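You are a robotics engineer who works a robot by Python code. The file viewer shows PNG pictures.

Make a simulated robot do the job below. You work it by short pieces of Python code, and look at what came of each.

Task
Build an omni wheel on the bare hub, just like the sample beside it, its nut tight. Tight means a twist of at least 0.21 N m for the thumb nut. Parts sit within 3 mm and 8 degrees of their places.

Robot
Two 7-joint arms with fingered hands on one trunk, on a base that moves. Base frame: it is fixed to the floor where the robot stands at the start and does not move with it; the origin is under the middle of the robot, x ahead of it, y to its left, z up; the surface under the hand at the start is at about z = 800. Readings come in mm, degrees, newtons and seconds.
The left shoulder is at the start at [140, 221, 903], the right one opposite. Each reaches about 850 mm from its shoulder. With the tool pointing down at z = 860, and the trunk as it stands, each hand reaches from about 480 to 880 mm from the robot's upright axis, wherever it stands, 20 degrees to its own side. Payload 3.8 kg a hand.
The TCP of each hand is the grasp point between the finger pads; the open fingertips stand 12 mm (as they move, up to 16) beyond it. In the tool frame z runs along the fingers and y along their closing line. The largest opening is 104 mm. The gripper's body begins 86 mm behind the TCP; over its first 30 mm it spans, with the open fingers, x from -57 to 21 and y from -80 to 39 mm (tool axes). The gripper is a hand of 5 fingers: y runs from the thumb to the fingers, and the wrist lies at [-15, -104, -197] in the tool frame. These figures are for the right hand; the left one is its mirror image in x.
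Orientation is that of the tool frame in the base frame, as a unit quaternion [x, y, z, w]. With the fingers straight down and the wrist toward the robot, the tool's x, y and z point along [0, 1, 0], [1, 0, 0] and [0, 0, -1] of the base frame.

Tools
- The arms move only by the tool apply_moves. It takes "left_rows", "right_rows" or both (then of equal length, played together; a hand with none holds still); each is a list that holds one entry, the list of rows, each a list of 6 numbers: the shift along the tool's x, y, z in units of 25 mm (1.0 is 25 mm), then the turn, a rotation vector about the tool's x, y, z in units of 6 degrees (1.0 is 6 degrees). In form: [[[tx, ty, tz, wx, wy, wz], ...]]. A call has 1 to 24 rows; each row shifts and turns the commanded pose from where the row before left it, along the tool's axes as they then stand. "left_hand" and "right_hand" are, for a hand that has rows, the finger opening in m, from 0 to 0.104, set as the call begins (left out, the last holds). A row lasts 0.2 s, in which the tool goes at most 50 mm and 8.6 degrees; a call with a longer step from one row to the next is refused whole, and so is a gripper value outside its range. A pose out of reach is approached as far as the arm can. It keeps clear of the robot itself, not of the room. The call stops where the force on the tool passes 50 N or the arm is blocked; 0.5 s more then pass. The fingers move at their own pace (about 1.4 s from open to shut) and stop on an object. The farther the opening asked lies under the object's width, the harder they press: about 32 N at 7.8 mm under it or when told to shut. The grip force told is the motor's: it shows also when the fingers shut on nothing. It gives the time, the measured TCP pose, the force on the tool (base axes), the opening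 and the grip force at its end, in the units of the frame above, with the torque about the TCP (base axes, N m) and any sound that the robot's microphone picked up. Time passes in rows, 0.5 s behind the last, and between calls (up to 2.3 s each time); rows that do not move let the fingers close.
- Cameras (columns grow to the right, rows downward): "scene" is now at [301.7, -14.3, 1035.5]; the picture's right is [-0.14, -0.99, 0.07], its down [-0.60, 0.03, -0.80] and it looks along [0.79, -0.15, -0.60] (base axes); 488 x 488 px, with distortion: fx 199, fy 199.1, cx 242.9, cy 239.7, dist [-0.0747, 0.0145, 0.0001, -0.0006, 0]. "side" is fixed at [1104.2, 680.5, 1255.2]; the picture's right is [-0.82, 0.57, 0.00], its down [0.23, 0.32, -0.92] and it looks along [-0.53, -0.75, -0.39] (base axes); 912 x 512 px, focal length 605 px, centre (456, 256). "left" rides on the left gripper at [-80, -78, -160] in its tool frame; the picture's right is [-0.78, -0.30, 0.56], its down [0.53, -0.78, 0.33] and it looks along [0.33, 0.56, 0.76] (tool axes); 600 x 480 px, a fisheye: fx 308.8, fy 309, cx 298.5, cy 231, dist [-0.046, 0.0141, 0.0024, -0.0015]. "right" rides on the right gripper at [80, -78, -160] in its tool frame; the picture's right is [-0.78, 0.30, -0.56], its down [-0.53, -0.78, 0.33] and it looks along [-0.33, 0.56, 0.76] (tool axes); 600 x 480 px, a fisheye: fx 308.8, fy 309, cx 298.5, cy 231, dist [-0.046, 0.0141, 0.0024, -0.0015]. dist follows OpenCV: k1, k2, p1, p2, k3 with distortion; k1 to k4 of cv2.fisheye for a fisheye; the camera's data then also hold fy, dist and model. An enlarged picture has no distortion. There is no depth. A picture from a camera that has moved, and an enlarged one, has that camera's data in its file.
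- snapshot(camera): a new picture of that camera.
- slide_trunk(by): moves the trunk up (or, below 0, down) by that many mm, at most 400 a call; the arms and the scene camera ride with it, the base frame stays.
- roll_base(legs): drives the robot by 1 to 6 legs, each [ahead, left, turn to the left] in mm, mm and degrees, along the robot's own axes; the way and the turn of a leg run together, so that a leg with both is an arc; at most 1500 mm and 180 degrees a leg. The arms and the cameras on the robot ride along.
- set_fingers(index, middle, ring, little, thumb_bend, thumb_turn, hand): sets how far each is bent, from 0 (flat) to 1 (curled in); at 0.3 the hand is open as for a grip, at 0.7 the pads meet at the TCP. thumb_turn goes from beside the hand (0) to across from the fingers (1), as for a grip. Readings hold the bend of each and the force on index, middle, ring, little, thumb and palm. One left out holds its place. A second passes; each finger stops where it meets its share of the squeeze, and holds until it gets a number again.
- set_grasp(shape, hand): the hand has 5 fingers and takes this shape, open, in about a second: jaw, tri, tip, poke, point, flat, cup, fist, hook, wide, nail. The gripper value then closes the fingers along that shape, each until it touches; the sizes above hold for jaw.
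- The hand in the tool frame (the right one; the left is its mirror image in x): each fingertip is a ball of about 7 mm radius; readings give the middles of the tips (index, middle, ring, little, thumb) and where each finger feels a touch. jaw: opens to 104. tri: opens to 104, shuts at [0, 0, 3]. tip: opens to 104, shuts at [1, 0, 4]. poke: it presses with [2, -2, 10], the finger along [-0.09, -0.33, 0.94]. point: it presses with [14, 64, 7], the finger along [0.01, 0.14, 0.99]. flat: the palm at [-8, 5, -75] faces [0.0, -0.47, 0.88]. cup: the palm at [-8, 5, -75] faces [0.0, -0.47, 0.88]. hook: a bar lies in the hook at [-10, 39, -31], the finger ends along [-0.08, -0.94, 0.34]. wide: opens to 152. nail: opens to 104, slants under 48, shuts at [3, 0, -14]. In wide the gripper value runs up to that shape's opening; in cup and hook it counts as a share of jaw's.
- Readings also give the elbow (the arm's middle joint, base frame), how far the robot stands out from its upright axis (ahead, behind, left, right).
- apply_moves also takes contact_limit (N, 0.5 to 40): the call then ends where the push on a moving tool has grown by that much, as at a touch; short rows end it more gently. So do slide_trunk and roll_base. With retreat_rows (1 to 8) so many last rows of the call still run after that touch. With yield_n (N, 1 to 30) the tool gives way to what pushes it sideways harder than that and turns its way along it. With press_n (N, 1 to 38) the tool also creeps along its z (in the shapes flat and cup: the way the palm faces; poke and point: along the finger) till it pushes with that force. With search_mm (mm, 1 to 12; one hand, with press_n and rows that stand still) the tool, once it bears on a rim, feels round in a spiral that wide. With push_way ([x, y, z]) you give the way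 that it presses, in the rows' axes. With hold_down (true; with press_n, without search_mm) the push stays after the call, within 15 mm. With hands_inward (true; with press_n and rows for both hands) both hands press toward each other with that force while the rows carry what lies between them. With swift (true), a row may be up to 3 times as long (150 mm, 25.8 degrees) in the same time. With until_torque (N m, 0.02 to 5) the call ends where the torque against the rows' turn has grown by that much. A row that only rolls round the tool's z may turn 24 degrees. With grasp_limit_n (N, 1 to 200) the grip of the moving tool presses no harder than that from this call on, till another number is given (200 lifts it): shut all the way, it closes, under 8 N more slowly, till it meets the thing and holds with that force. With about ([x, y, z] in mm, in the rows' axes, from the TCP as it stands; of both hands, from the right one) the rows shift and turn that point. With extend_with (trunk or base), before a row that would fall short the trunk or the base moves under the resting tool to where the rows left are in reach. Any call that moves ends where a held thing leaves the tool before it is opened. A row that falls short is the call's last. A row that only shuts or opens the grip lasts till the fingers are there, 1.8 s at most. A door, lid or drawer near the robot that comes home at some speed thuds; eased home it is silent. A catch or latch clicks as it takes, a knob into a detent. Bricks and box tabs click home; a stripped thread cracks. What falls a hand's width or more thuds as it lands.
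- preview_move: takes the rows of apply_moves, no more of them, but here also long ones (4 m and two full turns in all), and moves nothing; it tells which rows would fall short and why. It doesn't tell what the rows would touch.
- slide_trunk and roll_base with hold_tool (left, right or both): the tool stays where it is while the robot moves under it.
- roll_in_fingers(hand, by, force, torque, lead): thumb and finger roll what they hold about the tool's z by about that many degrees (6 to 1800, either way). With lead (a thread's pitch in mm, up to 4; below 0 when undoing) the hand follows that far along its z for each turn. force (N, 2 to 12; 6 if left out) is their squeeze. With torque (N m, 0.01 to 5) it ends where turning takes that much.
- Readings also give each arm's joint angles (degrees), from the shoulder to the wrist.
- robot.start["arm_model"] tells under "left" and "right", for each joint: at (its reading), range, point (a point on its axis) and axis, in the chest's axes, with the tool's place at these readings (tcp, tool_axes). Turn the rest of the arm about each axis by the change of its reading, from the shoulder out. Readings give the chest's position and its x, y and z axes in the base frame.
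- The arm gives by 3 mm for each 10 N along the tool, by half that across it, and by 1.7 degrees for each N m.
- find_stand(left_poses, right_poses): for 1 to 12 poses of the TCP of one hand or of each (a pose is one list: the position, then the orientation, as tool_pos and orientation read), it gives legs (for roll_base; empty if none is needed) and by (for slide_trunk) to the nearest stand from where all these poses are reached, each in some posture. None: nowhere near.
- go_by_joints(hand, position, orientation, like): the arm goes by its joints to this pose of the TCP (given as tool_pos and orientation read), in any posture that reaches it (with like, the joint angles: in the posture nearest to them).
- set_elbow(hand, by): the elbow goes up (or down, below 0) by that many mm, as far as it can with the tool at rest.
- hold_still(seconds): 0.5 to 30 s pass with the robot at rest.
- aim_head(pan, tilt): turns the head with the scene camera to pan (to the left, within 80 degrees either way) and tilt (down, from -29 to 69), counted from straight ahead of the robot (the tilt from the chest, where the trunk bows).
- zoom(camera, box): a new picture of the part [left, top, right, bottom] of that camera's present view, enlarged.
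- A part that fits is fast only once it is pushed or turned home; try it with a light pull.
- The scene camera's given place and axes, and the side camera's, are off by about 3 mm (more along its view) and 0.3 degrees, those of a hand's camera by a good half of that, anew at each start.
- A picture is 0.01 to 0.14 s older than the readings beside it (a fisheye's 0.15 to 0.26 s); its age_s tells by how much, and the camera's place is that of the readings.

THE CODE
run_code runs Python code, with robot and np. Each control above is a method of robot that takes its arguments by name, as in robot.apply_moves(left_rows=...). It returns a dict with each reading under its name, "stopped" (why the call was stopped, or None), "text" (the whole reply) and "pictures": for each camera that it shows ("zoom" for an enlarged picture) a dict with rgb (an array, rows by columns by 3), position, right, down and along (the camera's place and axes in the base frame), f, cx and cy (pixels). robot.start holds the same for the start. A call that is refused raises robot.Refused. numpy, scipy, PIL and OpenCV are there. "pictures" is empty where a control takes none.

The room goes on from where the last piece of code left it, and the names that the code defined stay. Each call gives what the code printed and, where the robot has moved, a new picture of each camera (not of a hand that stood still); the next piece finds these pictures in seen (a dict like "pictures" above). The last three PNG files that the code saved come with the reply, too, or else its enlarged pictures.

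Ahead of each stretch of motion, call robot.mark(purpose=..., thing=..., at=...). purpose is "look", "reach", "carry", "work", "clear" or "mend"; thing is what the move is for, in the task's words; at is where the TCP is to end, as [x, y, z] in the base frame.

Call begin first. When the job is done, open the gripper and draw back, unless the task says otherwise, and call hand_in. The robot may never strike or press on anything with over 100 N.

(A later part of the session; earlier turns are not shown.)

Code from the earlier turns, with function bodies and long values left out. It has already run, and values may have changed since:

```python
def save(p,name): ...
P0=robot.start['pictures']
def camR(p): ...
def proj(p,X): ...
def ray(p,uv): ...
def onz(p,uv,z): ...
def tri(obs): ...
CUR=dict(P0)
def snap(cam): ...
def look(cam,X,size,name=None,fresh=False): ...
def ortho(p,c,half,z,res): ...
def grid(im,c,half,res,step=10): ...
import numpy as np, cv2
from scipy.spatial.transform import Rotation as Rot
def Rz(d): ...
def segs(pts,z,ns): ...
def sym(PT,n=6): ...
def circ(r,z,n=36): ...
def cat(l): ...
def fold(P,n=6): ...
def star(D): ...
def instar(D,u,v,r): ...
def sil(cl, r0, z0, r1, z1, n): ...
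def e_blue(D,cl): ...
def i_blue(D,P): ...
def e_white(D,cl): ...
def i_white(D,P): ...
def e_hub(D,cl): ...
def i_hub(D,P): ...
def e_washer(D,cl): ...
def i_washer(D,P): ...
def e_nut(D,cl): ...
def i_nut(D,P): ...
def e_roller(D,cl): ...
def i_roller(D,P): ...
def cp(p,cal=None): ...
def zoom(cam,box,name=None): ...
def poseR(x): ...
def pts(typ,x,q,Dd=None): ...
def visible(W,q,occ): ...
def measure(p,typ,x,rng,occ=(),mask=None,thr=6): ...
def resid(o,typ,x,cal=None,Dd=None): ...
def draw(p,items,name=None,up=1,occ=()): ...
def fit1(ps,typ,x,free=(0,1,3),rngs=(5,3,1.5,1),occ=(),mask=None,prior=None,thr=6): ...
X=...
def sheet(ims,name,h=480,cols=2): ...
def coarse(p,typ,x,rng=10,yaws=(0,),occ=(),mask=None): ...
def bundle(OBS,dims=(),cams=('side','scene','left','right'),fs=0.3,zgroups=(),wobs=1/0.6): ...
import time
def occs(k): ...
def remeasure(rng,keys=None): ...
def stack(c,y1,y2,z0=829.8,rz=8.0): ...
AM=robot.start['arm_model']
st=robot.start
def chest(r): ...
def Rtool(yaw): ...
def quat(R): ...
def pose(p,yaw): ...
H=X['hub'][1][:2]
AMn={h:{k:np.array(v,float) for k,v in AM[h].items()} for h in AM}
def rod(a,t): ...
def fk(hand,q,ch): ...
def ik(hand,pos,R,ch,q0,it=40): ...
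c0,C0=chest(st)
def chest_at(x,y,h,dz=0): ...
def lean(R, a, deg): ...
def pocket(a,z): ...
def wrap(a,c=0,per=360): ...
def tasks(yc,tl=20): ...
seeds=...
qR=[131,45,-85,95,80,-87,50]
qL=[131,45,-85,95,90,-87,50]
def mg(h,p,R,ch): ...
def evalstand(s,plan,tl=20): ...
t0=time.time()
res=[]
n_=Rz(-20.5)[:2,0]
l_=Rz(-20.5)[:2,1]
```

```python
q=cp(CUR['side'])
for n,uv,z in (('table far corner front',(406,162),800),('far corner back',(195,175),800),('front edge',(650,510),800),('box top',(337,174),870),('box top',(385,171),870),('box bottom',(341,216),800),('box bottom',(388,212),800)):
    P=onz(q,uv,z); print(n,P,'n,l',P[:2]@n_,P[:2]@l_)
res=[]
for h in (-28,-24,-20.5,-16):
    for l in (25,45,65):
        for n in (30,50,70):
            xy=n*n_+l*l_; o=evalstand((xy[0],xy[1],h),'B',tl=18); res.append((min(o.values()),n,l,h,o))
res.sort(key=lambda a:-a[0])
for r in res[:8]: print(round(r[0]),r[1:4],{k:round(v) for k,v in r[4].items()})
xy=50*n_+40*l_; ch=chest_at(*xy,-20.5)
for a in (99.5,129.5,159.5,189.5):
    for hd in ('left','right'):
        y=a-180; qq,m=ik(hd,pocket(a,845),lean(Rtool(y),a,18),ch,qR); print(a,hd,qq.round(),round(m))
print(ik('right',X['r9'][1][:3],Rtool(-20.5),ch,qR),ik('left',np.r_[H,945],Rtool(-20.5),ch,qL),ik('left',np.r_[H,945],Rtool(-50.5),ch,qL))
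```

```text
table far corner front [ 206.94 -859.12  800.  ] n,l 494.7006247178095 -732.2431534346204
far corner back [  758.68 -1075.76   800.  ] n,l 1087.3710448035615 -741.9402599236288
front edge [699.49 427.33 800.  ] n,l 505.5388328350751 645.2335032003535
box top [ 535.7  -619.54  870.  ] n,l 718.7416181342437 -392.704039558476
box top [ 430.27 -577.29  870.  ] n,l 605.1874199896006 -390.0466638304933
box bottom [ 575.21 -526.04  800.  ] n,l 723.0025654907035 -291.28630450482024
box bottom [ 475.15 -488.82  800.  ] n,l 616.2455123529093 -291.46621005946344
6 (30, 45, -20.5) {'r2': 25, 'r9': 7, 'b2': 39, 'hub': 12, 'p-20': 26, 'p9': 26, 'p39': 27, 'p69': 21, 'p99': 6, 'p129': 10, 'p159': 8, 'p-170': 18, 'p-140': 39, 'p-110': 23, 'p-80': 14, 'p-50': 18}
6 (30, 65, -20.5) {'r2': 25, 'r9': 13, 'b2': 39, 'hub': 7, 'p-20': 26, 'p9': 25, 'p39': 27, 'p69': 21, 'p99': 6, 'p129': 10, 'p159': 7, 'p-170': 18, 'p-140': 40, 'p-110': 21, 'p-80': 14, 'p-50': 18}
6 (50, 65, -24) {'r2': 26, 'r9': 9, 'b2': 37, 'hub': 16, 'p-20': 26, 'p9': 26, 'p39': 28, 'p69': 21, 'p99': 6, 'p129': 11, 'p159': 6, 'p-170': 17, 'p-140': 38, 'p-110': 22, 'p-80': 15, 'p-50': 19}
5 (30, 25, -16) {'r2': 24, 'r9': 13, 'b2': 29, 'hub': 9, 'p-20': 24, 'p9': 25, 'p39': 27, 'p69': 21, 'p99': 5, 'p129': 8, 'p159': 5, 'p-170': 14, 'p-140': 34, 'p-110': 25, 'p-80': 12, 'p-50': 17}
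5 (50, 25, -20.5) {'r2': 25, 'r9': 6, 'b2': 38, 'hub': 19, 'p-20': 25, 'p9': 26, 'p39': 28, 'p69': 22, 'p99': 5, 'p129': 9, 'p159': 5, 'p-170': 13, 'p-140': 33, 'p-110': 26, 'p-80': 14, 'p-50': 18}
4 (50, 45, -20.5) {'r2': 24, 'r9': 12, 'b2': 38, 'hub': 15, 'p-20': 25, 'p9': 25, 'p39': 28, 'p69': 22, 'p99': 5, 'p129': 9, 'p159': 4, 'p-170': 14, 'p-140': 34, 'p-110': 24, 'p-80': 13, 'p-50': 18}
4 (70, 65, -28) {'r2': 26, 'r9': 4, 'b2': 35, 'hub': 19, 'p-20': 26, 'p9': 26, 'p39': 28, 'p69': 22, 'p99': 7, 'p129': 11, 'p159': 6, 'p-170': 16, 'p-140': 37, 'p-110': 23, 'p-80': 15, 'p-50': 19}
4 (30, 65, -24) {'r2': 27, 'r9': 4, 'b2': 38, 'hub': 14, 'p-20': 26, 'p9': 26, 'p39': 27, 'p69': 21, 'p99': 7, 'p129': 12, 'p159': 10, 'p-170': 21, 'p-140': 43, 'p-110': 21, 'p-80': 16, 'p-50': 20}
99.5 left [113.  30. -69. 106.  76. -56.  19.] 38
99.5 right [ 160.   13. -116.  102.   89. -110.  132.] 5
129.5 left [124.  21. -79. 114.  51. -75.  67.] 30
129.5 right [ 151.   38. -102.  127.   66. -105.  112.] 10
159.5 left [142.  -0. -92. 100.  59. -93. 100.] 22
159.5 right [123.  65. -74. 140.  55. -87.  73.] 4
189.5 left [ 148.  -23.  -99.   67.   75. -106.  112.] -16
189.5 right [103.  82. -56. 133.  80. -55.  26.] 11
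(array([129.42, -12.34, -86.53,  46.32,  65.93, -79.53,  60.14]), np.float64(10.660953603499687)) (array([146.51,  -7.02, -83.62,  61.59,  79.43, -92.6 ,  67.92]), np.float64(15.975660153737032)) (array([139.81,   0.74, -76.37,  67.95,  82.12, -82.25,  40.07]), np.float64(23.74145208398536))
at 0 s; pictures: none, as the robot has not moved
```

```python
LAST=dict(robot.start)
def show(r,hands=('left','right')):
    s='t %.1f stopped=%s'%(r['t'],r['stopped'])
    for h in hands:
        if h+'_tool_pos' not in r: continue
        R=Rot.from_quat(r[h+'_orientation']).as_matrix()
        s+='\n %s pos %s yaw %.1f zax %s F %s M %s gap %s grip %s ff %s q %s'%(h,r[h+'_tool_pos'],np.degrees(np.arctan2(R[1,1],R[0,1])),R[:,2].round(3).tolist(),r[h+'_force'],r[h+'_moment'],r[h+'_finger_gap'],r[h+'_grasp_force'],r[h+'_finger forces'],np.round(r[h+'_joint angles']).astype(int).tolist())
    known={'stopped','text','pictures','t'}|set(robot.start.keys())
    ex={k:v for k,v in r.items() if k not in known}
    extra=[l for l in r['text'].split('\n') if l.split(':')[0] not in r]
    print(s,ex if ex else '',extra if extra else '')
def upd(r):
    LAST.update({k:v for k,v in r.items() if k!='pictures'})
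    for k,p in r['pictures'].items(): p['cam']=k; CUR[k]=p
    return r
robot.mark(purpose='reach',thing='first blue plate',at=[750,227,826])
r=upd(robot.roll_base(legs=[[47.6,37.3,-20.5]])); print(r['text'])
for k,p in r['pictures'].items(): print(k,p['position'],p['along'])
```

```text
t: 1.6
left_tool_pos: [590.1, -44.1, 1132.7]
left_orientation: [0.822, 0.569, 0.0, 0.0]
left_force: [-0.8, 0.1, 0.0]
left_moment: [-0.02, -0.03, 0.02]
left_finger_gap: 103.6
left_grasp_force: 0.0
left_shape: jaw
left_bend: [0.3, 0.3, 0.3, 0.3, 0.3, 0.97]
left_finger forces: [0.0, 0.0, 0.1, 0.1, 0.0, 0.0]
left_fingertips: [[-5.2, 57.6, 3.0], [10.4, 58.9, 3.9], [28.0, 59.3, -0.3], [42.6, 56.9, -19.0], [0.0, -58.9, 1.2]]
left_joint angles: [158.7, 29.3, -67.0, 78.0, 88.3, -115.2, 49.1]
left_elbow: [486.3, 226.5, 1090.8]
right_tool_pos: [372.5, -331.4, 1127.7]
right_orientation: [0.822, 0.57, 0.0, 0.0]
right_force: [0.0, -1.0, 0.1]
right_moment: [0.01, 0.03, -0.02]
right_finger_gap: 103.9
right_grasp_force: 0.0
right_shape: jaw
right_bend: [0.3, 0.3, 0.3, 0.3, 0.3, 0.97]
right_finger forces: [0.1, 0.0, 0.0, 0.0, 0.0, 0.1]
right_fingertips: [[6.7, 57.7, 3.3], [-10.9, 58.9, 4.3], [-27.6, 59.9, -0.7], [-42.8, 57.0, -19.4], [-0.7, -58.9, 1.6]]
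right_joint angles: [33.9, 133.4, 50.8, 95.8, 127.4, -95.8, 37.3]
right_elbow: [33.5, -409.5, 1121.6]
trunk travel left (down, up): [-25.0, 431.0]
robot x, y, heading: [55.1, 27.5, -20.8]
stands out: [604.0, 372.0, 418.0, 497.0]
chest position: [151.2, -9.2, 922.4]
chest axes: [[0.8298, -0.3118, -0.4628], [0.3517, 0.9361, 0.0001], [0.4332, -0.1628, 0.8865]]
head pan, tilt: [-8.9, 9.6]
at 2 s; pictures: scene, right, left, side
```

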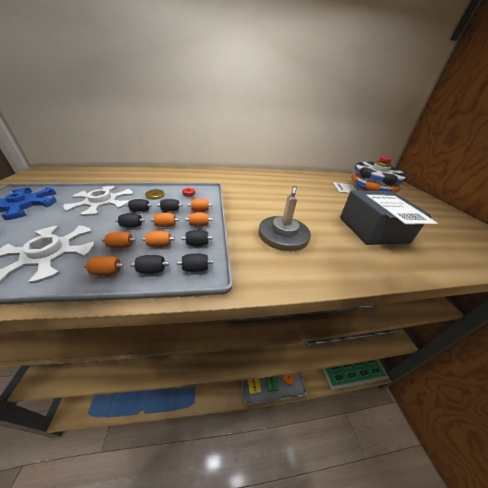

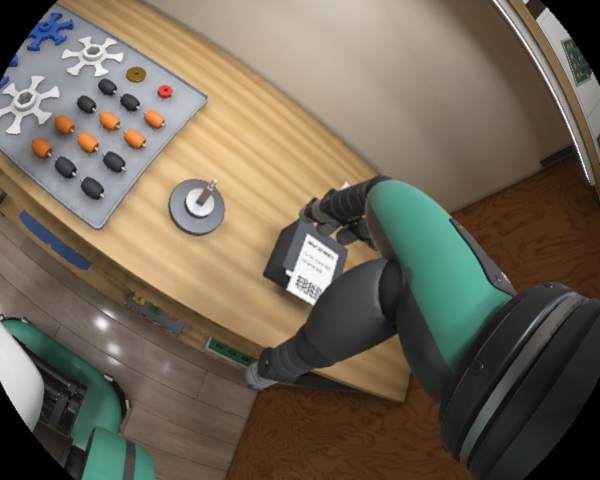

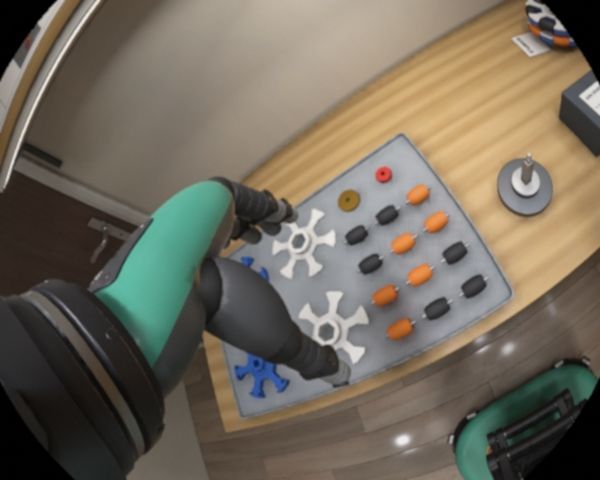

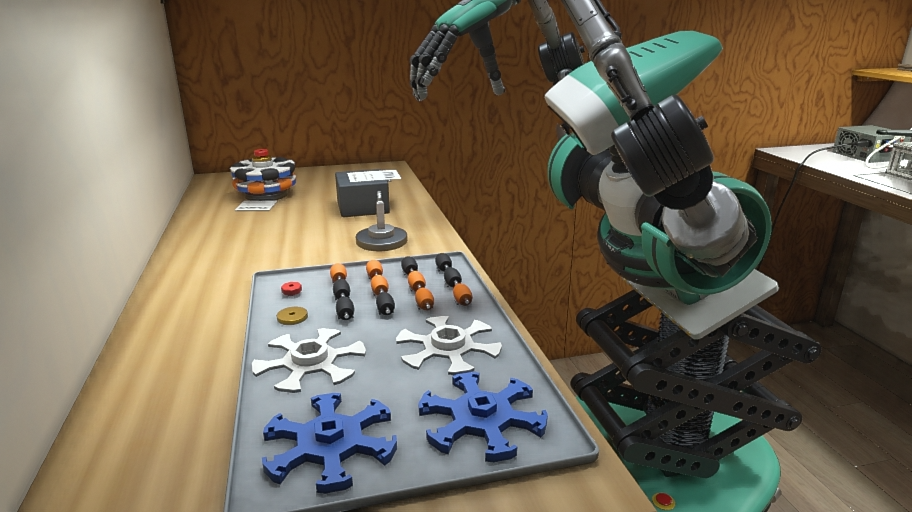

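```python
for c in ('scene','left','right'): snap(c); print(c,CUR[c]['position'],np.round(CUR[c]['along'],4).tolist(), seen[c]['position'])
def toolfromcam(h,p):
    Rt0=Rtool(0); Rc0=camR(P0[h]).T; Rtc=Rt0.T@Rc0
    Rt=camR(p).T@Rtc.T; off=np.array([-80 if h=='left' else 80,-78,-160.])
    return p['position']-Rt@off,Rt
for h in ('left','right'):
    for p in (P0[h],CUR[h]):
        a,Rt=toolfromcam(h,p); print(h,a,np.degrees(np.arctan2(Rt[1,1],Rt[0,1])).round(2),Rt[:,2].round(4).tolist())
NEW={}
for cam,ks in (('scene',('hub','w1','w2','r2','r11','nut')),('left',('hub','w1','w2','r2','r11','nut')),('right',('hub','w2','r0','r2','r11','nut'))):
    for k in ks:
        typ,x=X[k]; p=look(cam,x[:3]+[0,0,45 if k=='hub' else 5],{'hub':190,'w1':200,'w2':200}.get(k,130))
        y=coarse(p,typ,x,6,occ=occs(k)); y,i=fit1([p],typ,y,free=(0,1,3) if typ!='nut' else (0,1),rngs=(1.5,1),occ=occs(k)); print(cam,k,y-x,i); NEW[cam,k]=(p,y)
```

```text
scene [ 330.4  -90.8 1035.9] [0.6821, -0.4191, -0.5992] [ 330.4  -90.8 1035.9]
left [ 489.4  -91.3 1291.6] [0.6381, 0.1166, -0.761] [ 489.4  -91.3 1291.6]
right [ 327.3 -229.7 1288.9] [0.4043, -0.509, -0.7599] [ 327.3 -229.7 1288.9]
left [ 529.6  120.  1132.5] -0.0 [0.0, 0.0, -1.0]
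left [ 590.65  -44.26 1131.54] -20.64 [0.0004, -0.0021, -1.0]
right [ 426.7 -225.6 1128.1] -0.0 [-0.0, -0.0, -1.0]
right [ 372.47 -332.22 1129.11] -20.58 [0.0016, -0.0013, -1.0]
scene hub [-0.38 -0.41  0.   -0.09] (129, 0.08)
scene w1 [-0.43 -0.24  0.    0.  ] (234, 0.07)
scene w2 [-0.14 -0.18  0.    0.01] (266, 0.09)
scene r2 [-0.47 -0.33  0.   -0.14] (56, 0.14)
scene r11 [-0.46 -0.27  0.   -0.06] (56, 0.12)
scene nut [-0.57 -0.26  0.    0.  ] (61, 0.25)
left hub [-1.71 -0.45  0.    3.84] (122, 0.28)
left w1 [-1.65 -0.48  0.   -0.04] (212, 0.05)
left w2 [-1.55 -0.48  0.    0.02] (280, 0.07)
left r2 [-1.56 -0.14  0.    0.01] (55, 0.1)
left r11 [-1.45 -0.4   0.   -0.17] (54, 0.11)
left nut [-1.39 -0.44  0.    0.  ] (59, 0.28)
right hub [-0.48 -0.37  0.   -0.2 ] (138, 0.17)
right w2 [0.24 0.81 0.   0.11] (292, 0.21)
right r0 [-0.86  0.57  0.   -0.15] (54, 0.19)
right r2 [-0.95  0.2   0.   -0.34] (55, 0.12)
right r11 [ 0.16  0.04  0.   -0.55] (56, 0.14)
right nut [0.71 0.12 0.   0.  ] (59, 0.34)
at 2 s; pictures: 122_zoom.png, 123_zoom.png, 124_zoom.png
```

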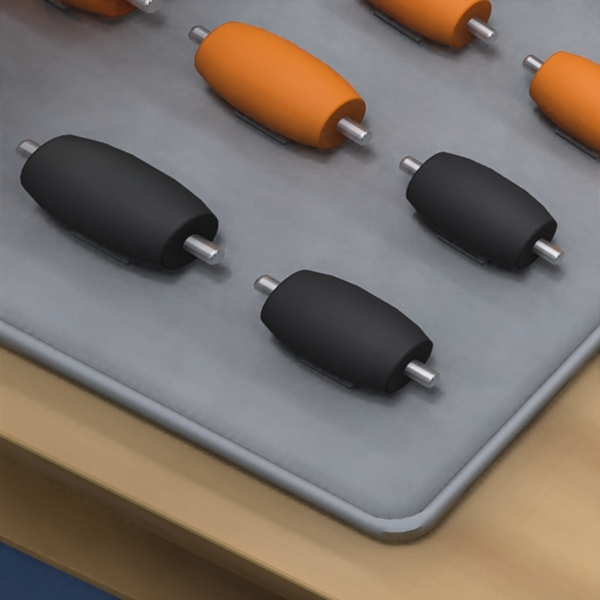

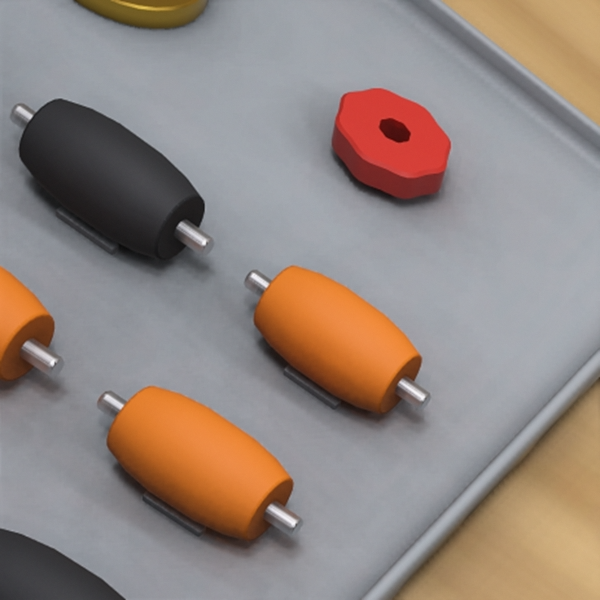

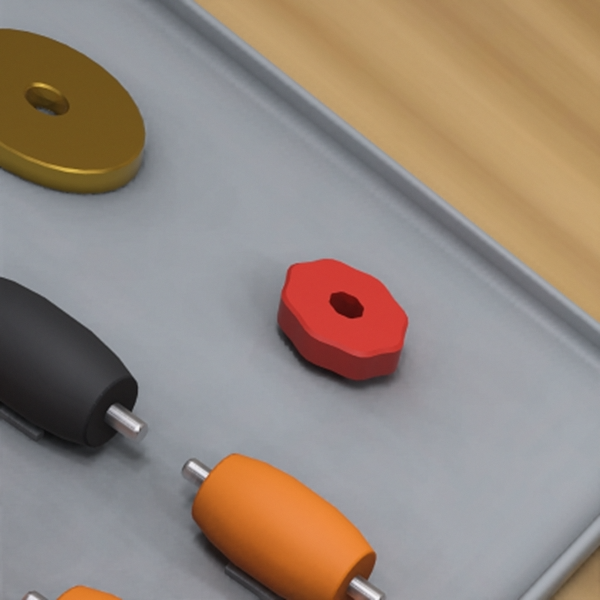

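```python
r=upd(robot.set_grasp(shape='tri',hand='left')); show(r); print(r['left_fingertips'],r['left_bend'])
r=upd(robot.set_grasp(shape='tip',hand='right')); show(r); print(r['right_fingertips'],r['right_bend'])
snap('side'); snap('left'); snap('right')
zoom('side',[395,0,575,110],'a.png')
```

```text
t 2.5 stopped=None
 left pos [591.6, -43.7, 1132.1] yaw -20.5 zax [0.003, -0.001, -1.0] F [-0.3, 0.0, -0.1] M [0.0, 0.0, 0.0] gap 102.1 grip 0.0 ff [0.0, 0.0, 0.0, 0.0, 0.0, 0.0] q [159, 29, -67, 78, 88, -115, 49]
 right pos [373.1, -331.6, 1127.4] yaw -20.5 zax [-0.002, -0.001, -1.0] F [0.6, 0.0, -0.2] M [-0.02, 0.0, -0.01] gap 103.9 grip 0.0 ff [0.1, 0.1, 0.1, 0.1, 0.1, 0.0] q [34, 133, 51, 96, 127, -96, 37]  
[[-9.0, 58.2, 3.5], [8.9, 59.5, 4.2], [25.4, -7.3, -51.9], [36.2, -8.4, -56.9], [0.0, -58.9, 1.2]] [0.31, 0.3, 0.93, 0.93, 0.3, 0.97]
t 3.4 stopped=None
 left pos [591.6, -43.8, 1132.0] yaw -20.5 zax [0.003, -0.001, -1.0] F [0.2, -0.6, 0.0] M [-0.01, 0.01, -0.01] gap 102.1 grip 0.0 ff [0.0, 0.0, 0.1, 0.1, 0.0, 0.0] q [159, 29, -67, 78, 88, -115, 49]
 right pos [373.0, -331.6, 1127.5] yaw -20.5 zax [-0.002, -0.001, -1.0] F [-0.5, 0.4, -0.9] M [-0.01, -0.02, -0.02] gap 102.9 grip 0.0 ff [0.0, 0.1, 0.0, 0.0, 0.0, 0.1] q [34, 133, 51, 96, 127, -96, 37]  
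[[1.4, 57.9, 3.3], [-9.2, -3.4, -45.8], [-24.6, -7.3, -52.7], [-36.3, -9.1, -57.0], [-0.7, -58.9, 1.6]] [0.31, 0.92, 0.93, 0.93, 0.3, 0.97]
at 3 s; pictures: scene, side, a.png
```

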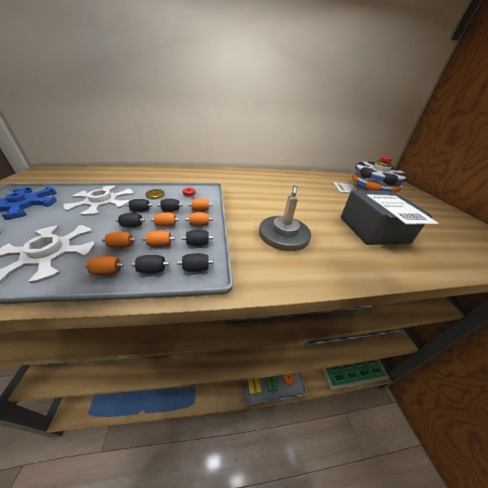

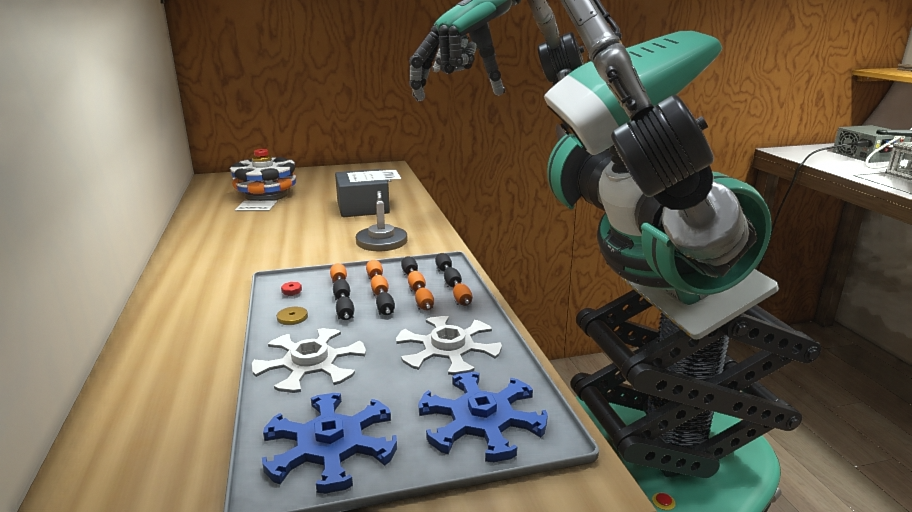

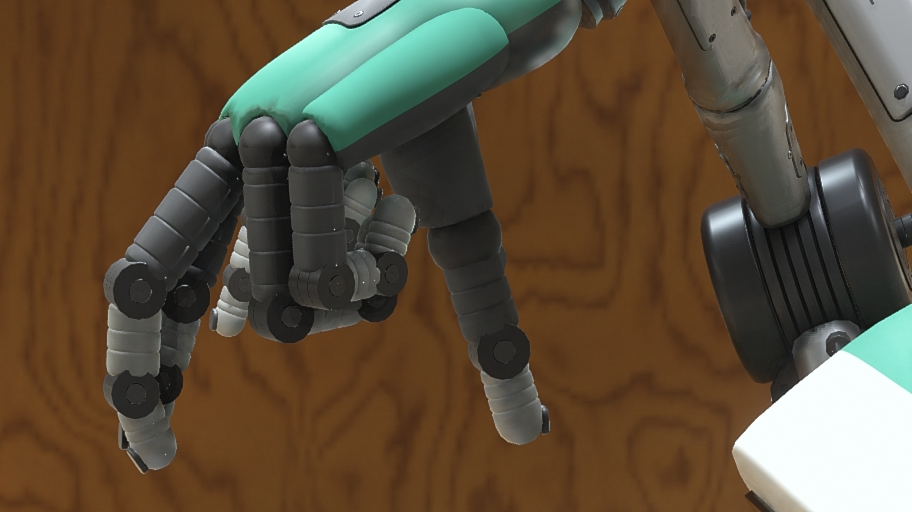

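```python
from scipy.spatial.transform import Slerp
CMD={'left':[np.array([590.8,-44.0,1132.1]),Rtool(-20.6)],'right':[np.array([372.6,-331.9,1128.1]),Rtool(-20.6)]}
BASE=np.array([52.4,28.7]); HD=-20.6
def rob(n,l,z): return np.r_[BASE+Rz(HD)[:2,:2]@[n,l],z]
def dense(p0,R0,wps,blend=25):
    "polyline through waypoints with rounded corners; returns positions, rotations"
    P=[np.array(p0,float)]+[np.array(w[0],float) for w in wps]; Rs=Rot.from_matrix([R0]+[w[1] for w in wps]); n=len(P)
    L=[np.linalg.norm(P[i+1]-P[i]) for i in range(n-1)]; pts_=[];us=[]
    b=[0]+[min(wps[i-1][2] if len(wps[i-1])>2 else blend,L[i-1]/2,L[i]/2) for i in range(1,n-1)]+[0]
    fr=lambda d,l: d/l if l>1e-6 else 0
    for i in range(n-1):
        t=np.linspace(fr(b[i],L[i]),1-fr(b[i+1],L[i]),40); pts_+=list(P[i]+(P[i+1]-P[i])*t[:,None]); us+=list(i+t)
        if i<n-2 and b[i+1]>0:
            ua,uc=1-fr(b[i+1],L[i]),fr(b[i+1],L[i+1]); A=P[i]+(P[i+1]-P[i])*ua; C=P[i+1]+(P[i+2]-P[i+1])*uc; t=np.linspace(0,1,20)[1:-1]
            pts_+=list(((1-t)**2)[:,None]*A+(2*t*(1-t))[:,None]*P[i+1]+(t**2)[:,None]*C); us+=list((1-t)**2*(i+ua)+2*t*(1-t)*(i+1)+t**2*(i+1+uc))
    us=np.clip(us,0,n-1); return np.array(pts_),us,Slerp(np.arange(n),Rs)
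def plan(h,wps,v=42,w=7.5,n=None,v0=None,v1=None,blend=25,start=None):
    p0,R0=start or CMD[h]; P,us,sl=dense(p0,R0,wps,blend); Rs=sl(us)
    ds=np.linalg.norm(np.diff(P,axis=0),axis=1); da=np.degrees((Rs[:-1].inv()*Rs[1:]).magnitude()); s=np.r_[0,np.cumsum(ds)]; sm=(s[1:]+s[:-1])/2
    vv=np.minimum(v,np.minimum(np.sqrt((v0 or v/3)**2+2*14*sm),np.sqrt((v1 or v/4)**2+2*10*(s[-1]-sm))))
    T=np.r_[0,np.cumsum(np.maximum(ds/vv,da/w)+1e-9)]; n=max(n or 0,int(np.ceil(T[-1]-1e-3)),1); t=np.linspace(0,T[-1],n+1)[1:]
    return [(np.array([np.interp(a,T,P[:,k]) for k in range(3)]),sl(np.interp(a,T,us)).as_matrix()) for a in t]
def torows(h,poses,start=None):
    p,R=start or CMD[h]; rows=[]
    for q,S in poses:
        rows.append((np.r_[R.T@(q-p)/25,np.degrees(Rot.from_matrix(R.T@S).as_rotvec())/6]).tolist()); p,R=q,S
    return rows
HIST={'left':[],'right':[]}
def meas(h,r=None):
    r=r or LAST; return np.array(r[h+'_tool_pos'],float),Rot.from_quat(r[h+'_orientation']).as_matrix()
def run(left=None,right=None,lg=None,rg=None,quiet=False,**kw):
    ps={h:list(p) for h,p in (('left',left),('right',right)) if p is not None}; n=max(len(p) for p in ps.values()); r=None
    for h in ps: ps[h]+=[ps[h][-1]]*(n-len(ps[h]))
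    for i in range(0,n,24):
        a={h+'_rows':[torows(h,p[i:i+24])] for h,p in ps.items()}
        if lg is not None: a['left_hand']=lg
        if rg is not None: a['right_hand']=rg
        r=upd(robot.apply_moves(**a,**kw))
        for h,p in ps.items(): CMD[h]=list(p[i:i+24][-1]) if not r['stopped'] else list(meas(h))
        if r['stopped']: break
    if not quiet: show(r,list(ps))
    for h in ps:
        p,R=meas(h); e=p-CMD[h][0]; er=np.degrees(Rot.from_matrix(R@CMD[h][1].T).as_rotvec()); HIST[h].append((CMD[h][0].copy(),e,er))
        if not quiet: print('  ',h,'rows',n,'meas-cmd',e,er,'tips',[r[h+'_fingertips'][k] for k in (0,1,4)])
    return r
def prev(left=None,right=None):
    ps={h:list(p) for h,p in (('left',left),('right',right)) if p is not None}; n=max(len(p) for p in ps.values())
    for h in ps: ps[h]+=[ps[h][-1]]*(n-len(ps[h]))
    r=robot.preview_move(**{h+'_rows':[torows(h,p)] for h,p in ps.items()}); print(n,r['text']); return r
def hold(h,n): return [tuple(CMD[h])]*n
b1=X['b1'][1]
pl=plan('left',[(np.r_[b1[:2],905],Rtool(b1[3])),(np.r_[b1[:2],852],Rtool(b1[3]))])
PARK=(rob(560,-450,1000),Rtool(-35))
pr=plan('right',[PARK],n=len(pl))
prev(pl,pr)
r9=X['r9'][1]
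prev(right=[PARK,(rob(600,-150,960),Rtool(-20.5)),(X['r0'][1][:3]+[0,0,100],Rtool(-20.5)),(X['r0'][1][:3],Rtool(-20.5)),(r9[:3]+[0,0,50],Rtool(-20.5))])
```

```text
13 every row is in reach
left fingertips at the last pose, as now bent (base frame): [[800.0, 197.0, 849.0], [807.0, 214.0, 848.0], [751.0, 252.0, 908.0], [754.0, 263.0, 913.0], [693.0, 247.0, 850.0]]
right fingertips at the last pose, as now bent (base frame): [[467.0, -621.0, 998.0], [410.0, -594.0, 1047.0], [399.0, -605.0, 1053.0], [390.0, -614.0, 1058.0], [371.0, -555.0, 999.0]]
5 right hand would fall short: row 3, 4, 5 (row 3: joint 2 at its end (1 is at the shoulder); short by 203.0 mm and 0.0 degrees; another posture of the arm reaches the last pose; with extend_with the robot looks for a place from which the rows are in reach)
right fingertips at the last pose, as now bent (base frame): [[829.0, -106.0, 865.0], [767.0, -93.0, 914.0], [759.0, -107.0, 920.0], [753.0, -118.0, 925.0], [719.0, -66.0, 866.0]]
at 3 s; pictures: scene, side
```

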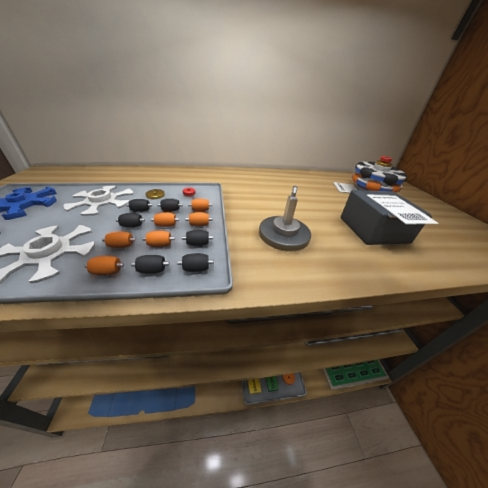

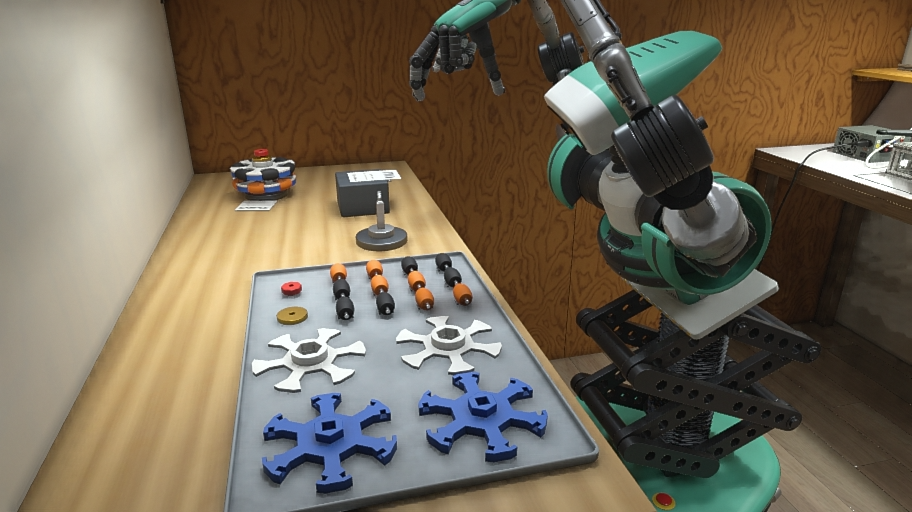

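```python
CH=chest_at(*BASE,HD)
q0=np.array(LAST['right_joint angles'])
for seed in (qR,[110,60,-60,90,80,-80,30]):
    q1,m=ik('right',*PARK,CH,seed); print(q1.round(),m)
for t in np.linspace(0,1,9):
    p,R,P,A=fk('right',q0+(q1-q0)*t,CH); f=lambda v:np.r_[Rz(-HD)[:2,:2]@(v[:2]-BASE),v[2]].round()
    print(t,f(p),'elbow',f(P[3]),'wrist',f(P[5]),R[:,2])
```

```text
[ 140.   73.  -64.   89.   77. -104.   25.] 10.922699989753411
[ 140.   73.  -64.   89.   77. -104.   25.] 10.922510057997826
0.0 [ 425. -224. 1128.] elbow [ 133. -417. 1121.] wrist [ 320. -239. 1326.] [-0. -0. -1.]
0.125 [ 419. -324. 1137.] elbow [  99. -447. 1086.] wrist [ 296. -334. 1324.] [ 0.11  0.04 -0.99]
0.25 [ 410. -408. 1121.] elbow [  82. -473. 1042.] wrist [ 278. -420. 1301.] [ 0.19  0.09 -0.98]
0.375 [ 411. -469. 1086.] elbow [  82. -493.  999.] wrist [ 277. -487. 1264.] [ 0.24  0.16 -0.96]
0.5 [ 427. -503. 1044.] elbow [ 100. -506.  961.] wrist [ 297. -530. 1223.] [ 0.24  0.22 -0.95]
0.625 [ 458. -511. 1008.] elbow [ 130. -513.  935.] wrist [ 334. -544. 1192.] [ 0.21  0.25 -0.95]
0.75 [ 495. -499.  987.] elbow [ 168. -512.  925.] wrist [ 379. -531. 1176.] [ 0.15  0.23 -0.96]
0.875 [ 531. -476.  984.] elbow [ 206. -505.  932.] wrist [ 423. -493. 1179.] [ 0.08  0.15 -0.99]
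1.0 [ 560. -450. 1000.] elbow [ 237. -492.  956.] wrist [ 455. -439. 1197.] [ 0.  0. -1.]
at 3 s; pictures: none, as the robot has not moved
```

```python
robot.mark(purpose='clear',thing='room at the hub for the first blue plate',at=PARK[0].round().tolist())
r=upd(robot.go_by_joints(hand='right',position=PARK[0].tolist(),orientation=quat(PARK[1]),like=q1.tolist())); show(r); CMD['right']=[PARK[0].copy(),PARK[1].copy()]
print(meas('right')[0]-PARK[0])
robot.mark(purpose='reach',thing='first blue plate',at=[750,227,830])
r=run(left=pl,right=hold('right',1),lg=0.046,rg=0.038)
print(r['trunk travel left (down, up)'],r['chest position'],r['right_fingertips'])
```

```text
Traceback (most recent call last):
  File "code24", line 3, in <module>
    r=upd(robot.go_by_joints(hand='right',position=PARK[0].tolist(),orientation=quat(PARK[1]),like=q1.tolist())); show(r); CMD['right']=[PARK[0].copy(),PARK[1].copy()]
          ~~~~~~~~~~~~~~~~~~^^^^^^^^^^^^^^^^^^^^^^^^^^^^^^^^^^^^^^^^^^^^^^^^^^^^^^^^^^^^^^^^^^^^^^^^^^^^^^^^^^^
Refused: it found no way there; nothing moved
at 3 s; pictures: scene, side
```

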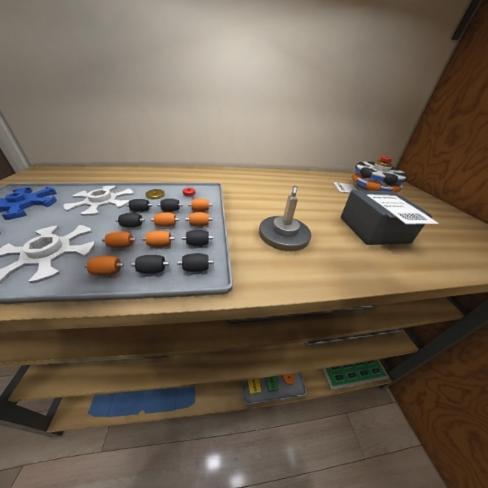

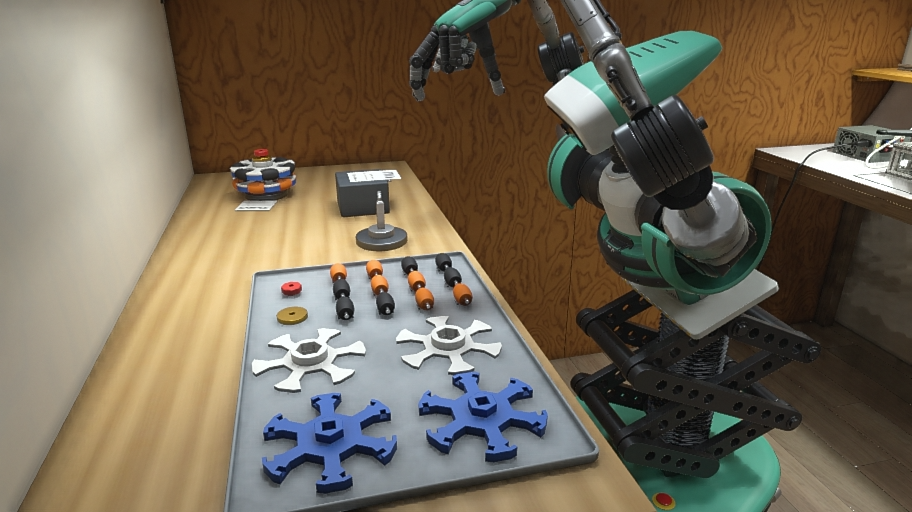

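```python
def jpath(p1,R1,q1):
    p0=fk('right',q0,CH)[0]; dev=0;zmin=1e9;lmin=0
    for t in np.linspace(0,1,21):
        p,R,P,A=fk('right',q0+(q1-q0)*t,CH); dev=max(dev,np.linalg.norm(p-(p0+(p1-p0)*t))); zmin=min(zmin,p[2]); lmin=min(lmin,(p[:2]-BASE)@l_)
    return round(dev),round(zmin),round(lmin)
C=[]
for n in (520,560,620,680):
  for l in (-420,-470,-520):
    for z in (950,1000):
      for y in (-35,-55):
        p1=rob(n,l,z); qq,m=ik('right',p1,Rtool(y),CH,qR); C.append((jpath(p1,Rtool(y),qq),n,l,z,y,round(m),qq.round().tolist()))
C.sort(key=lambda a:a[0][0])
for c_ in C[:14]: print(c_)
```

```text
((130, 950, -533), 520, -520, 950, -35, 17, [114.0, 87.0, -44.0, 94.0, 80.0, -98.0, 16.0])
((134, 950, -498), 520, -470, 950, -35, 15, [117.0, 86.0, -47.0, 102.0, 81.0, -100.0, 25.0])
((143, 950, -539), 520, -520, 950, -55, 11, [123.0, 85.0, -52.0, 98.0, 69.0, -104.0, 36.0])
((145, 950, -471), 520, -420, 950, -35, 14, [124.0, 84.0, -53.0, 108.0, 81.0, -101.0, 33.0])
((151, 949, -506), 520, -470, 950, -55, 8, [129.0, 83.0, -59.0, 104.0, 71.0, -107.0, 44.0])
((157, 950, -546), 560, -520, 950, -35, 18, [125.0, 80.0, -55.0, 87.0, 76.0, -97.0, 15.0])
((159, 949, -514), 560, -470, 950, -35, 17, [126.0, 80.0, -57.0, 95.0, 77.0, -98.0, 24.0])
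((160, 992, -545), 520, -520, 1000, -35, 9, [135.0, 80.0, -56.0, 86.0, 76.0, -106.0, 14.0])
((162, 946, -480), 520, -420, 950, -55, 5, [136.0, 80.0, -66.0, 110.0, 73.0, -110.0, 53.0])
((162, 991, -511), 520, -470, 1000, -35, 8, [137.0, 79.0, -58.0, 94.0, 79.0, -107.0, 23.0])
((165, 946, -550), 560, -520, 950, -55, 13, [130.0, 79.0, -62.0, 90.0, 66.0, -102.0, 35.0])
((166, 948, -487), 560, -420, 950, -35, 16, [130.0, 78.0, -61.0, 101.0, 78.0, -99.0, 32.0])
((167, 989, -483), 520, -420, 1000, -35, 7, [140.0, 77.0, -62.0, 100.0, 81.0, -108.0, 31.0])
((168, 984, -548), 520, -520, 1000, -55, 5, [140.0, 78.0, -63.0, 90.0, 67.0, -110.0, 32.0])
at 3 s; pictures: none, as the robot has not moved
```

```python
for n,l,z,y in ((560,-470,950,-35),(520,-470,950,-35),(520,-520,950,-35)):
    PARK=(rob(n,l,z),Rtool(y)); q1,m=ik('right',*PARK,CH,qR)
    robot.mark(purpose='clear',thing='room at the hub for the first blue plate',at=PARK[0].round().tolist())
    try:
        r=upd(robot.go_by_joints(hand='right',position=PARK[0].tolist(),orientation=quat(PARK[1]),like=q1.tolist())); show(r); CMD['right']=[PARK[0].copy(),PARK[1].copy()]
        print(n,l,z,meas('right')[0]-PARK[0]); break
    except robot.Refused as e: print(n,l,z,e)
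```

```text
t 6.9 stopped=None
 left pos [591.4, -43.9, 1132.0] yaw -20.5 zax [0.0, 0.0, -1.0] F [-0.4, 0.6, 0.1] M [0.01, 0.0, 0.02] gap 102.1 grip 0.1 ff [0.1, 0.0, 0.1, 0.0, 0.0, 0.0] q [158, 30, -68, 79, 89, -114, 49]
 right pos [411.0, -607.8, 949.1] yaw -35.0 zax [-0.004, 0.003, -1.0] F [-0.3, 0.5, -0.1] M [0.03, -0.01, -0.01] gap 103.6 grip 0.0 ff [0.0, 0.0, 0.0, 0.1, 0.0, 0.0] q [124, 80, -55, 95, 77, -98, 24]  
560 -470 950 [-0.23  0.48 -0.9 ]
at 7 s; pictures: scene, right, side
```

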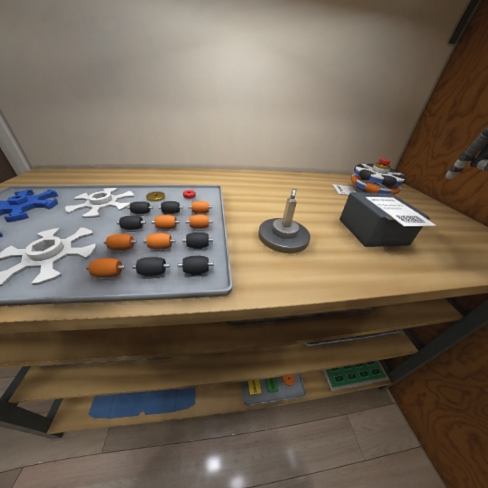

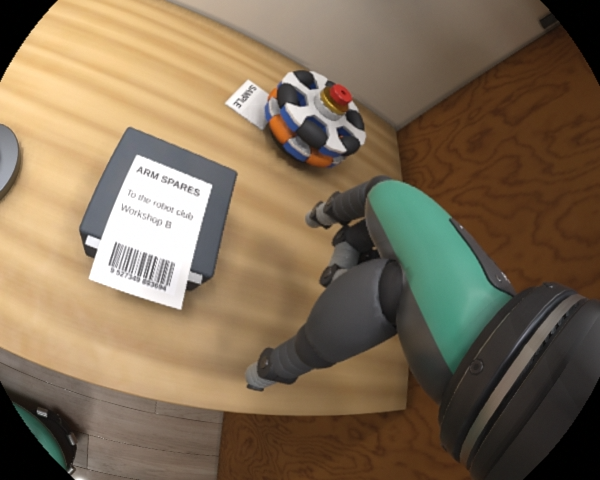

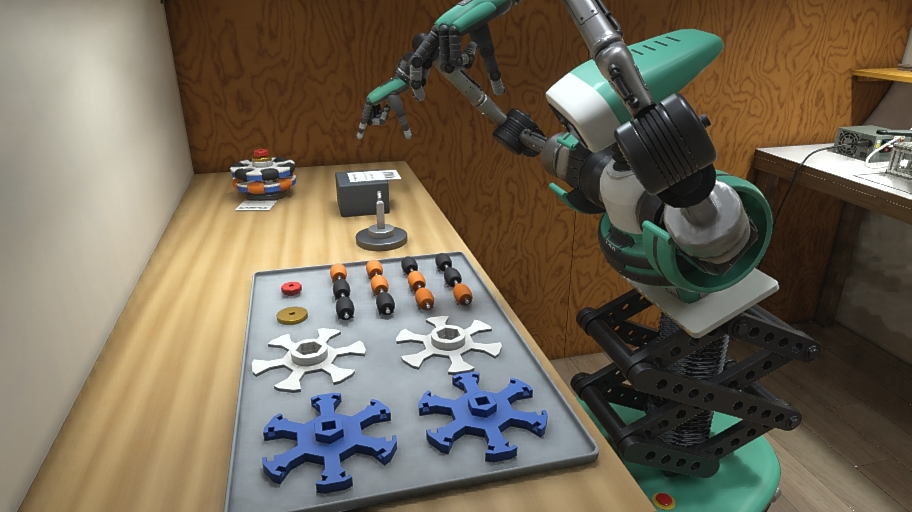

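```python
CMD['left'][0]=np.array([591.0,-43.95,1132.1])
pl=plan('left',[(np.r_[b1[:2],905],Rtool(b1[3])),(np.r_[b1[:2],852],Rtool(b1[3]))])
robot.mark(purpose='reach',thing='first blue plate',at=[750,227,830])
r=run(left=pl,lg=0.046)
print(r['trunk travel left (down, up)'],r['chest position'])
tp=meas('left')[0]
zs=look('side',tp+[0,0,-10],260,'a.png'); zl=look('left',tp+[0,0,-20],200,'b.png'); zr=look('right',[657,-782,870],200,'c.png')
```

```text
t 10.7 stopped=None
 left pos [751.3, 224.9, 853.0] yaw -20.5 zax [0.0, 0.0, -1.0] F [0.1, -0.1, 0.1] M [0.02, -0.02, 0.0] gap 46.0 grip 0.1 ff [0.1, 0.0, 0.0, 0.0, 0.0, 0.0] q [119, 86, -68, 103, 85, -78, 17] {"left joints allow a turn about the tool's z of": [100.0, -70.0]} 
   left rows 13 meas-cmd [ 1.53 -1.68  1.  ] [0.   0.   0.16] tips [[-9.0, 30.2, 3.7], [8.9, 29.5, 4.7], [-0.2, -30.8, 2.4]]
[-25.0, 431.0] [151.1, -7.5, 923.6]
at 11 s; pictures: scene, left, side, a.png, b.png, c.png
```

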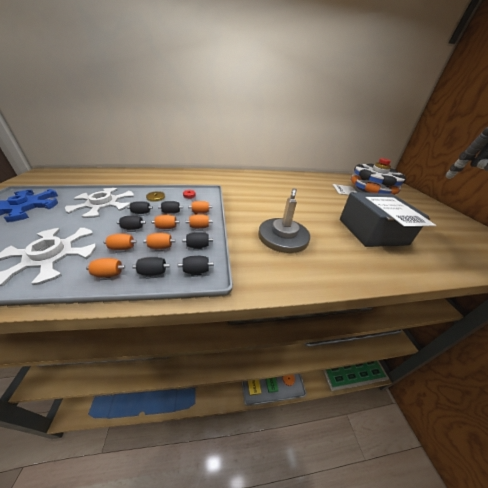

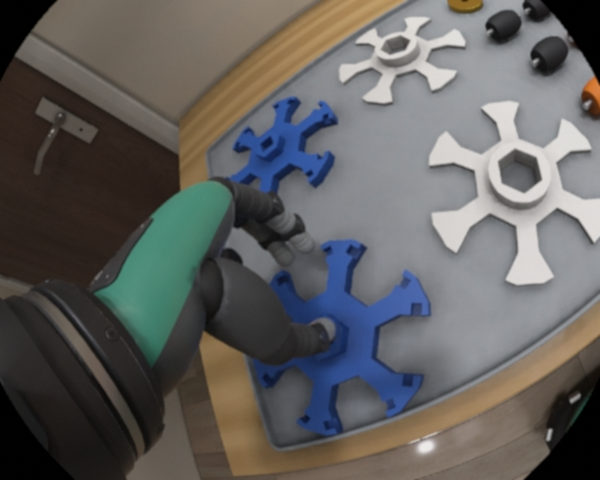

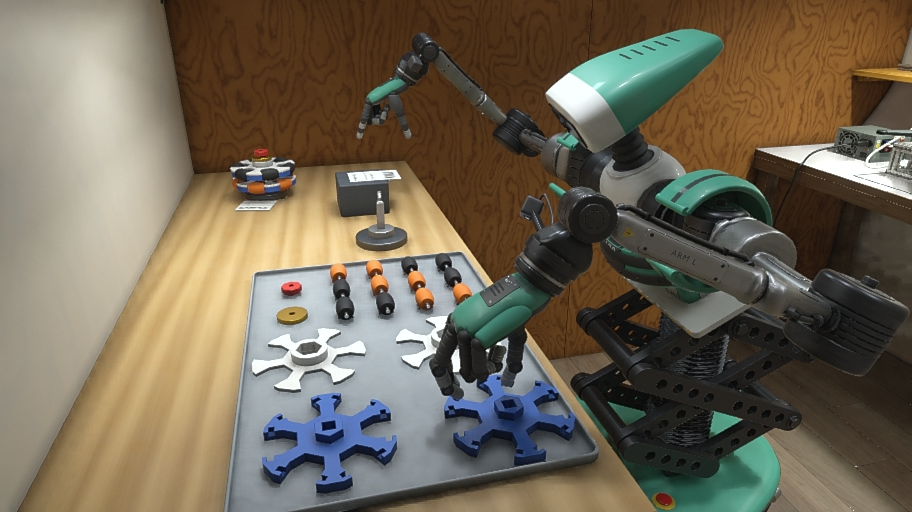

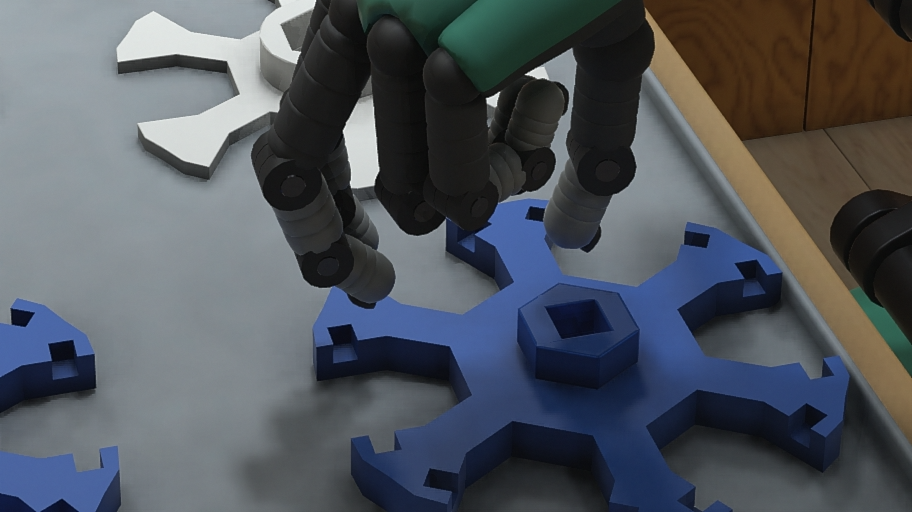

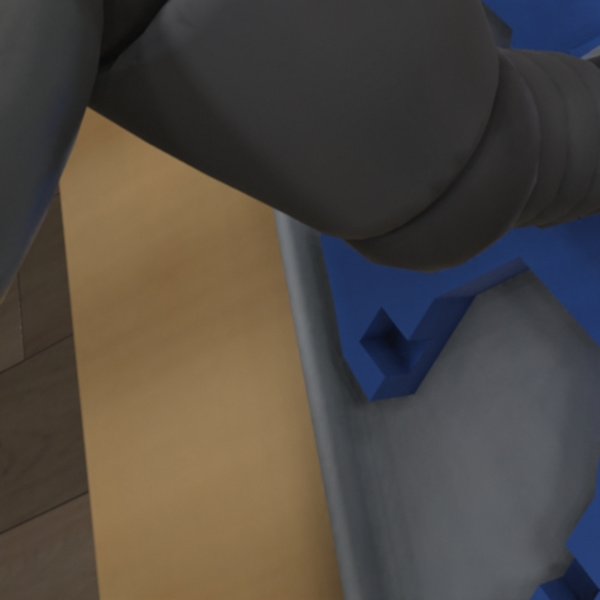

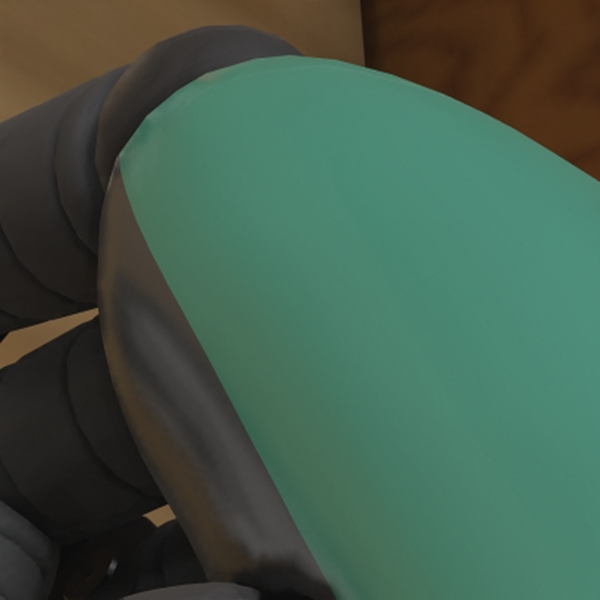

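```python
print(r['text']); print(list(r['pictures'].keys()))
for c in ('side','scene','left','right'): snap(c)
def snap(cam):
    p=robot.snapshot(camera=cam)['pictures'][cam]; p['cam']=cam; CUR[cam]=p; return p
for c in ('side','scene','left','right'): snap(c)
x=b1.copy(); x[:3]=onz(cp(CUR['side']),(508,402),826.8); x[2]=804; print(x)
zs=look('side',x[:3]+[0,0,10],230)
y=coarse(zs,'blue',x,8,yaws=np.arange(-30,30,2)); y,i=fit1([zs],'blue',y,rngs=(2,1.2,1)); print(y,i)
draw(zs,[('blue',y)],'a.png')
draw(CUR['left'],[('blue',y),X['w1'],X['b2'],X['w2']],'b.png',up=2)
for k in ('w1','w2','b2'):
    p=look('side',X[k][1][:3],220); print(k,fit1([p],*X[k],rngs=(2,1))[0]-X[k][1])
```

```text
t: 10.7
left_tool_pos: [751.3, 224.9, 853.0]
left_orientation: [0.822, 0.57, 0.0, 0.0]
left_force: [0.1, -0.1, 0.1]
left_moment: [0.02, -0.02, 0.0]
left_finger_gap: 46.0
left_grasp_force: 0.1
left_shape: tri
left_bend: [0.52, 0.52, 0.95, 0.96, 0.52, 1.0]
left_finger forces: [0.1, 0.0, 0.0, 0.0, 0.0, 0.0]
left_fingertips: [[-9.0, 30.2, 3.7], [8.9, 29.5, 4.7], [25.3, -6.5, -55.5], [35.7, -8.3, -62.0], [-0.2, -30.8, 2.4]]
left_joint angles: [118.8, 86.2, -67.7, 103.3, 84.7, -77.8, 17.2]
left_elbow: [404.1, 442.4, 919.5]
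right_tool_pos: [411.4, -608.0, 949.6]
right_orientation: [0.887, 0.462, 0.0, -0.003]
right_force: [0.4, -0.7, 0.2]
right_moment: [0.02, 0.01, 0.0]
right_finger_gap: 103.6
right_grasp_force: 0.0
right_shape: tip
right_bend: [0.3, 0.93, 0.95, 0.96, 0.3, 0.97]
right_finger forces: [0.0, 0.0, 0.0, 0.1, 0.0, 0.1]
right_fingertips: [[1.0, 57.8, 1.5], [-7.9, -4.7, -47.2], [-25.4, -7.6, -55.1], [-36.2, -8.7, -62.5], [-0.3, -59.9, 2.4]]
right_joint angles: [123.6, 80.1, -55.2, 95.1, 77.1, -97.8, 24.0]
right_elbow: [71.3, -518.1, 929.4]
left joints allow a turn about the tool's z of: [100.0, -70.0]
trunk travel left (down, up): [-25.0, 431.0]
robot x, y, heading: [55.0, 27.5, -20.7]
stands out: [649.0, 372.0, 571.0, 566.0]
chest position: [151.1, -7.5, 923.6]
chest axes: [[0.8321, -0.3115, -0.4589], [0.3507, 0.9365, 0.0], [0.4298, -0.161, 0.8885]]
head pan, tilt: [-8.9, 9.6]
[]
[726.82 245.23 804.   -20.68]
[728.27 248.38 804.   -20.87] (264, 0.04)
w1 [0.02 0.04 0.   0.03]
w2 [ 0.05  0.02  0.   -0.01]
b2 [-0.04 -0.07  0.   -0.01]
at 11 s; pictures: a.png, b.png
```

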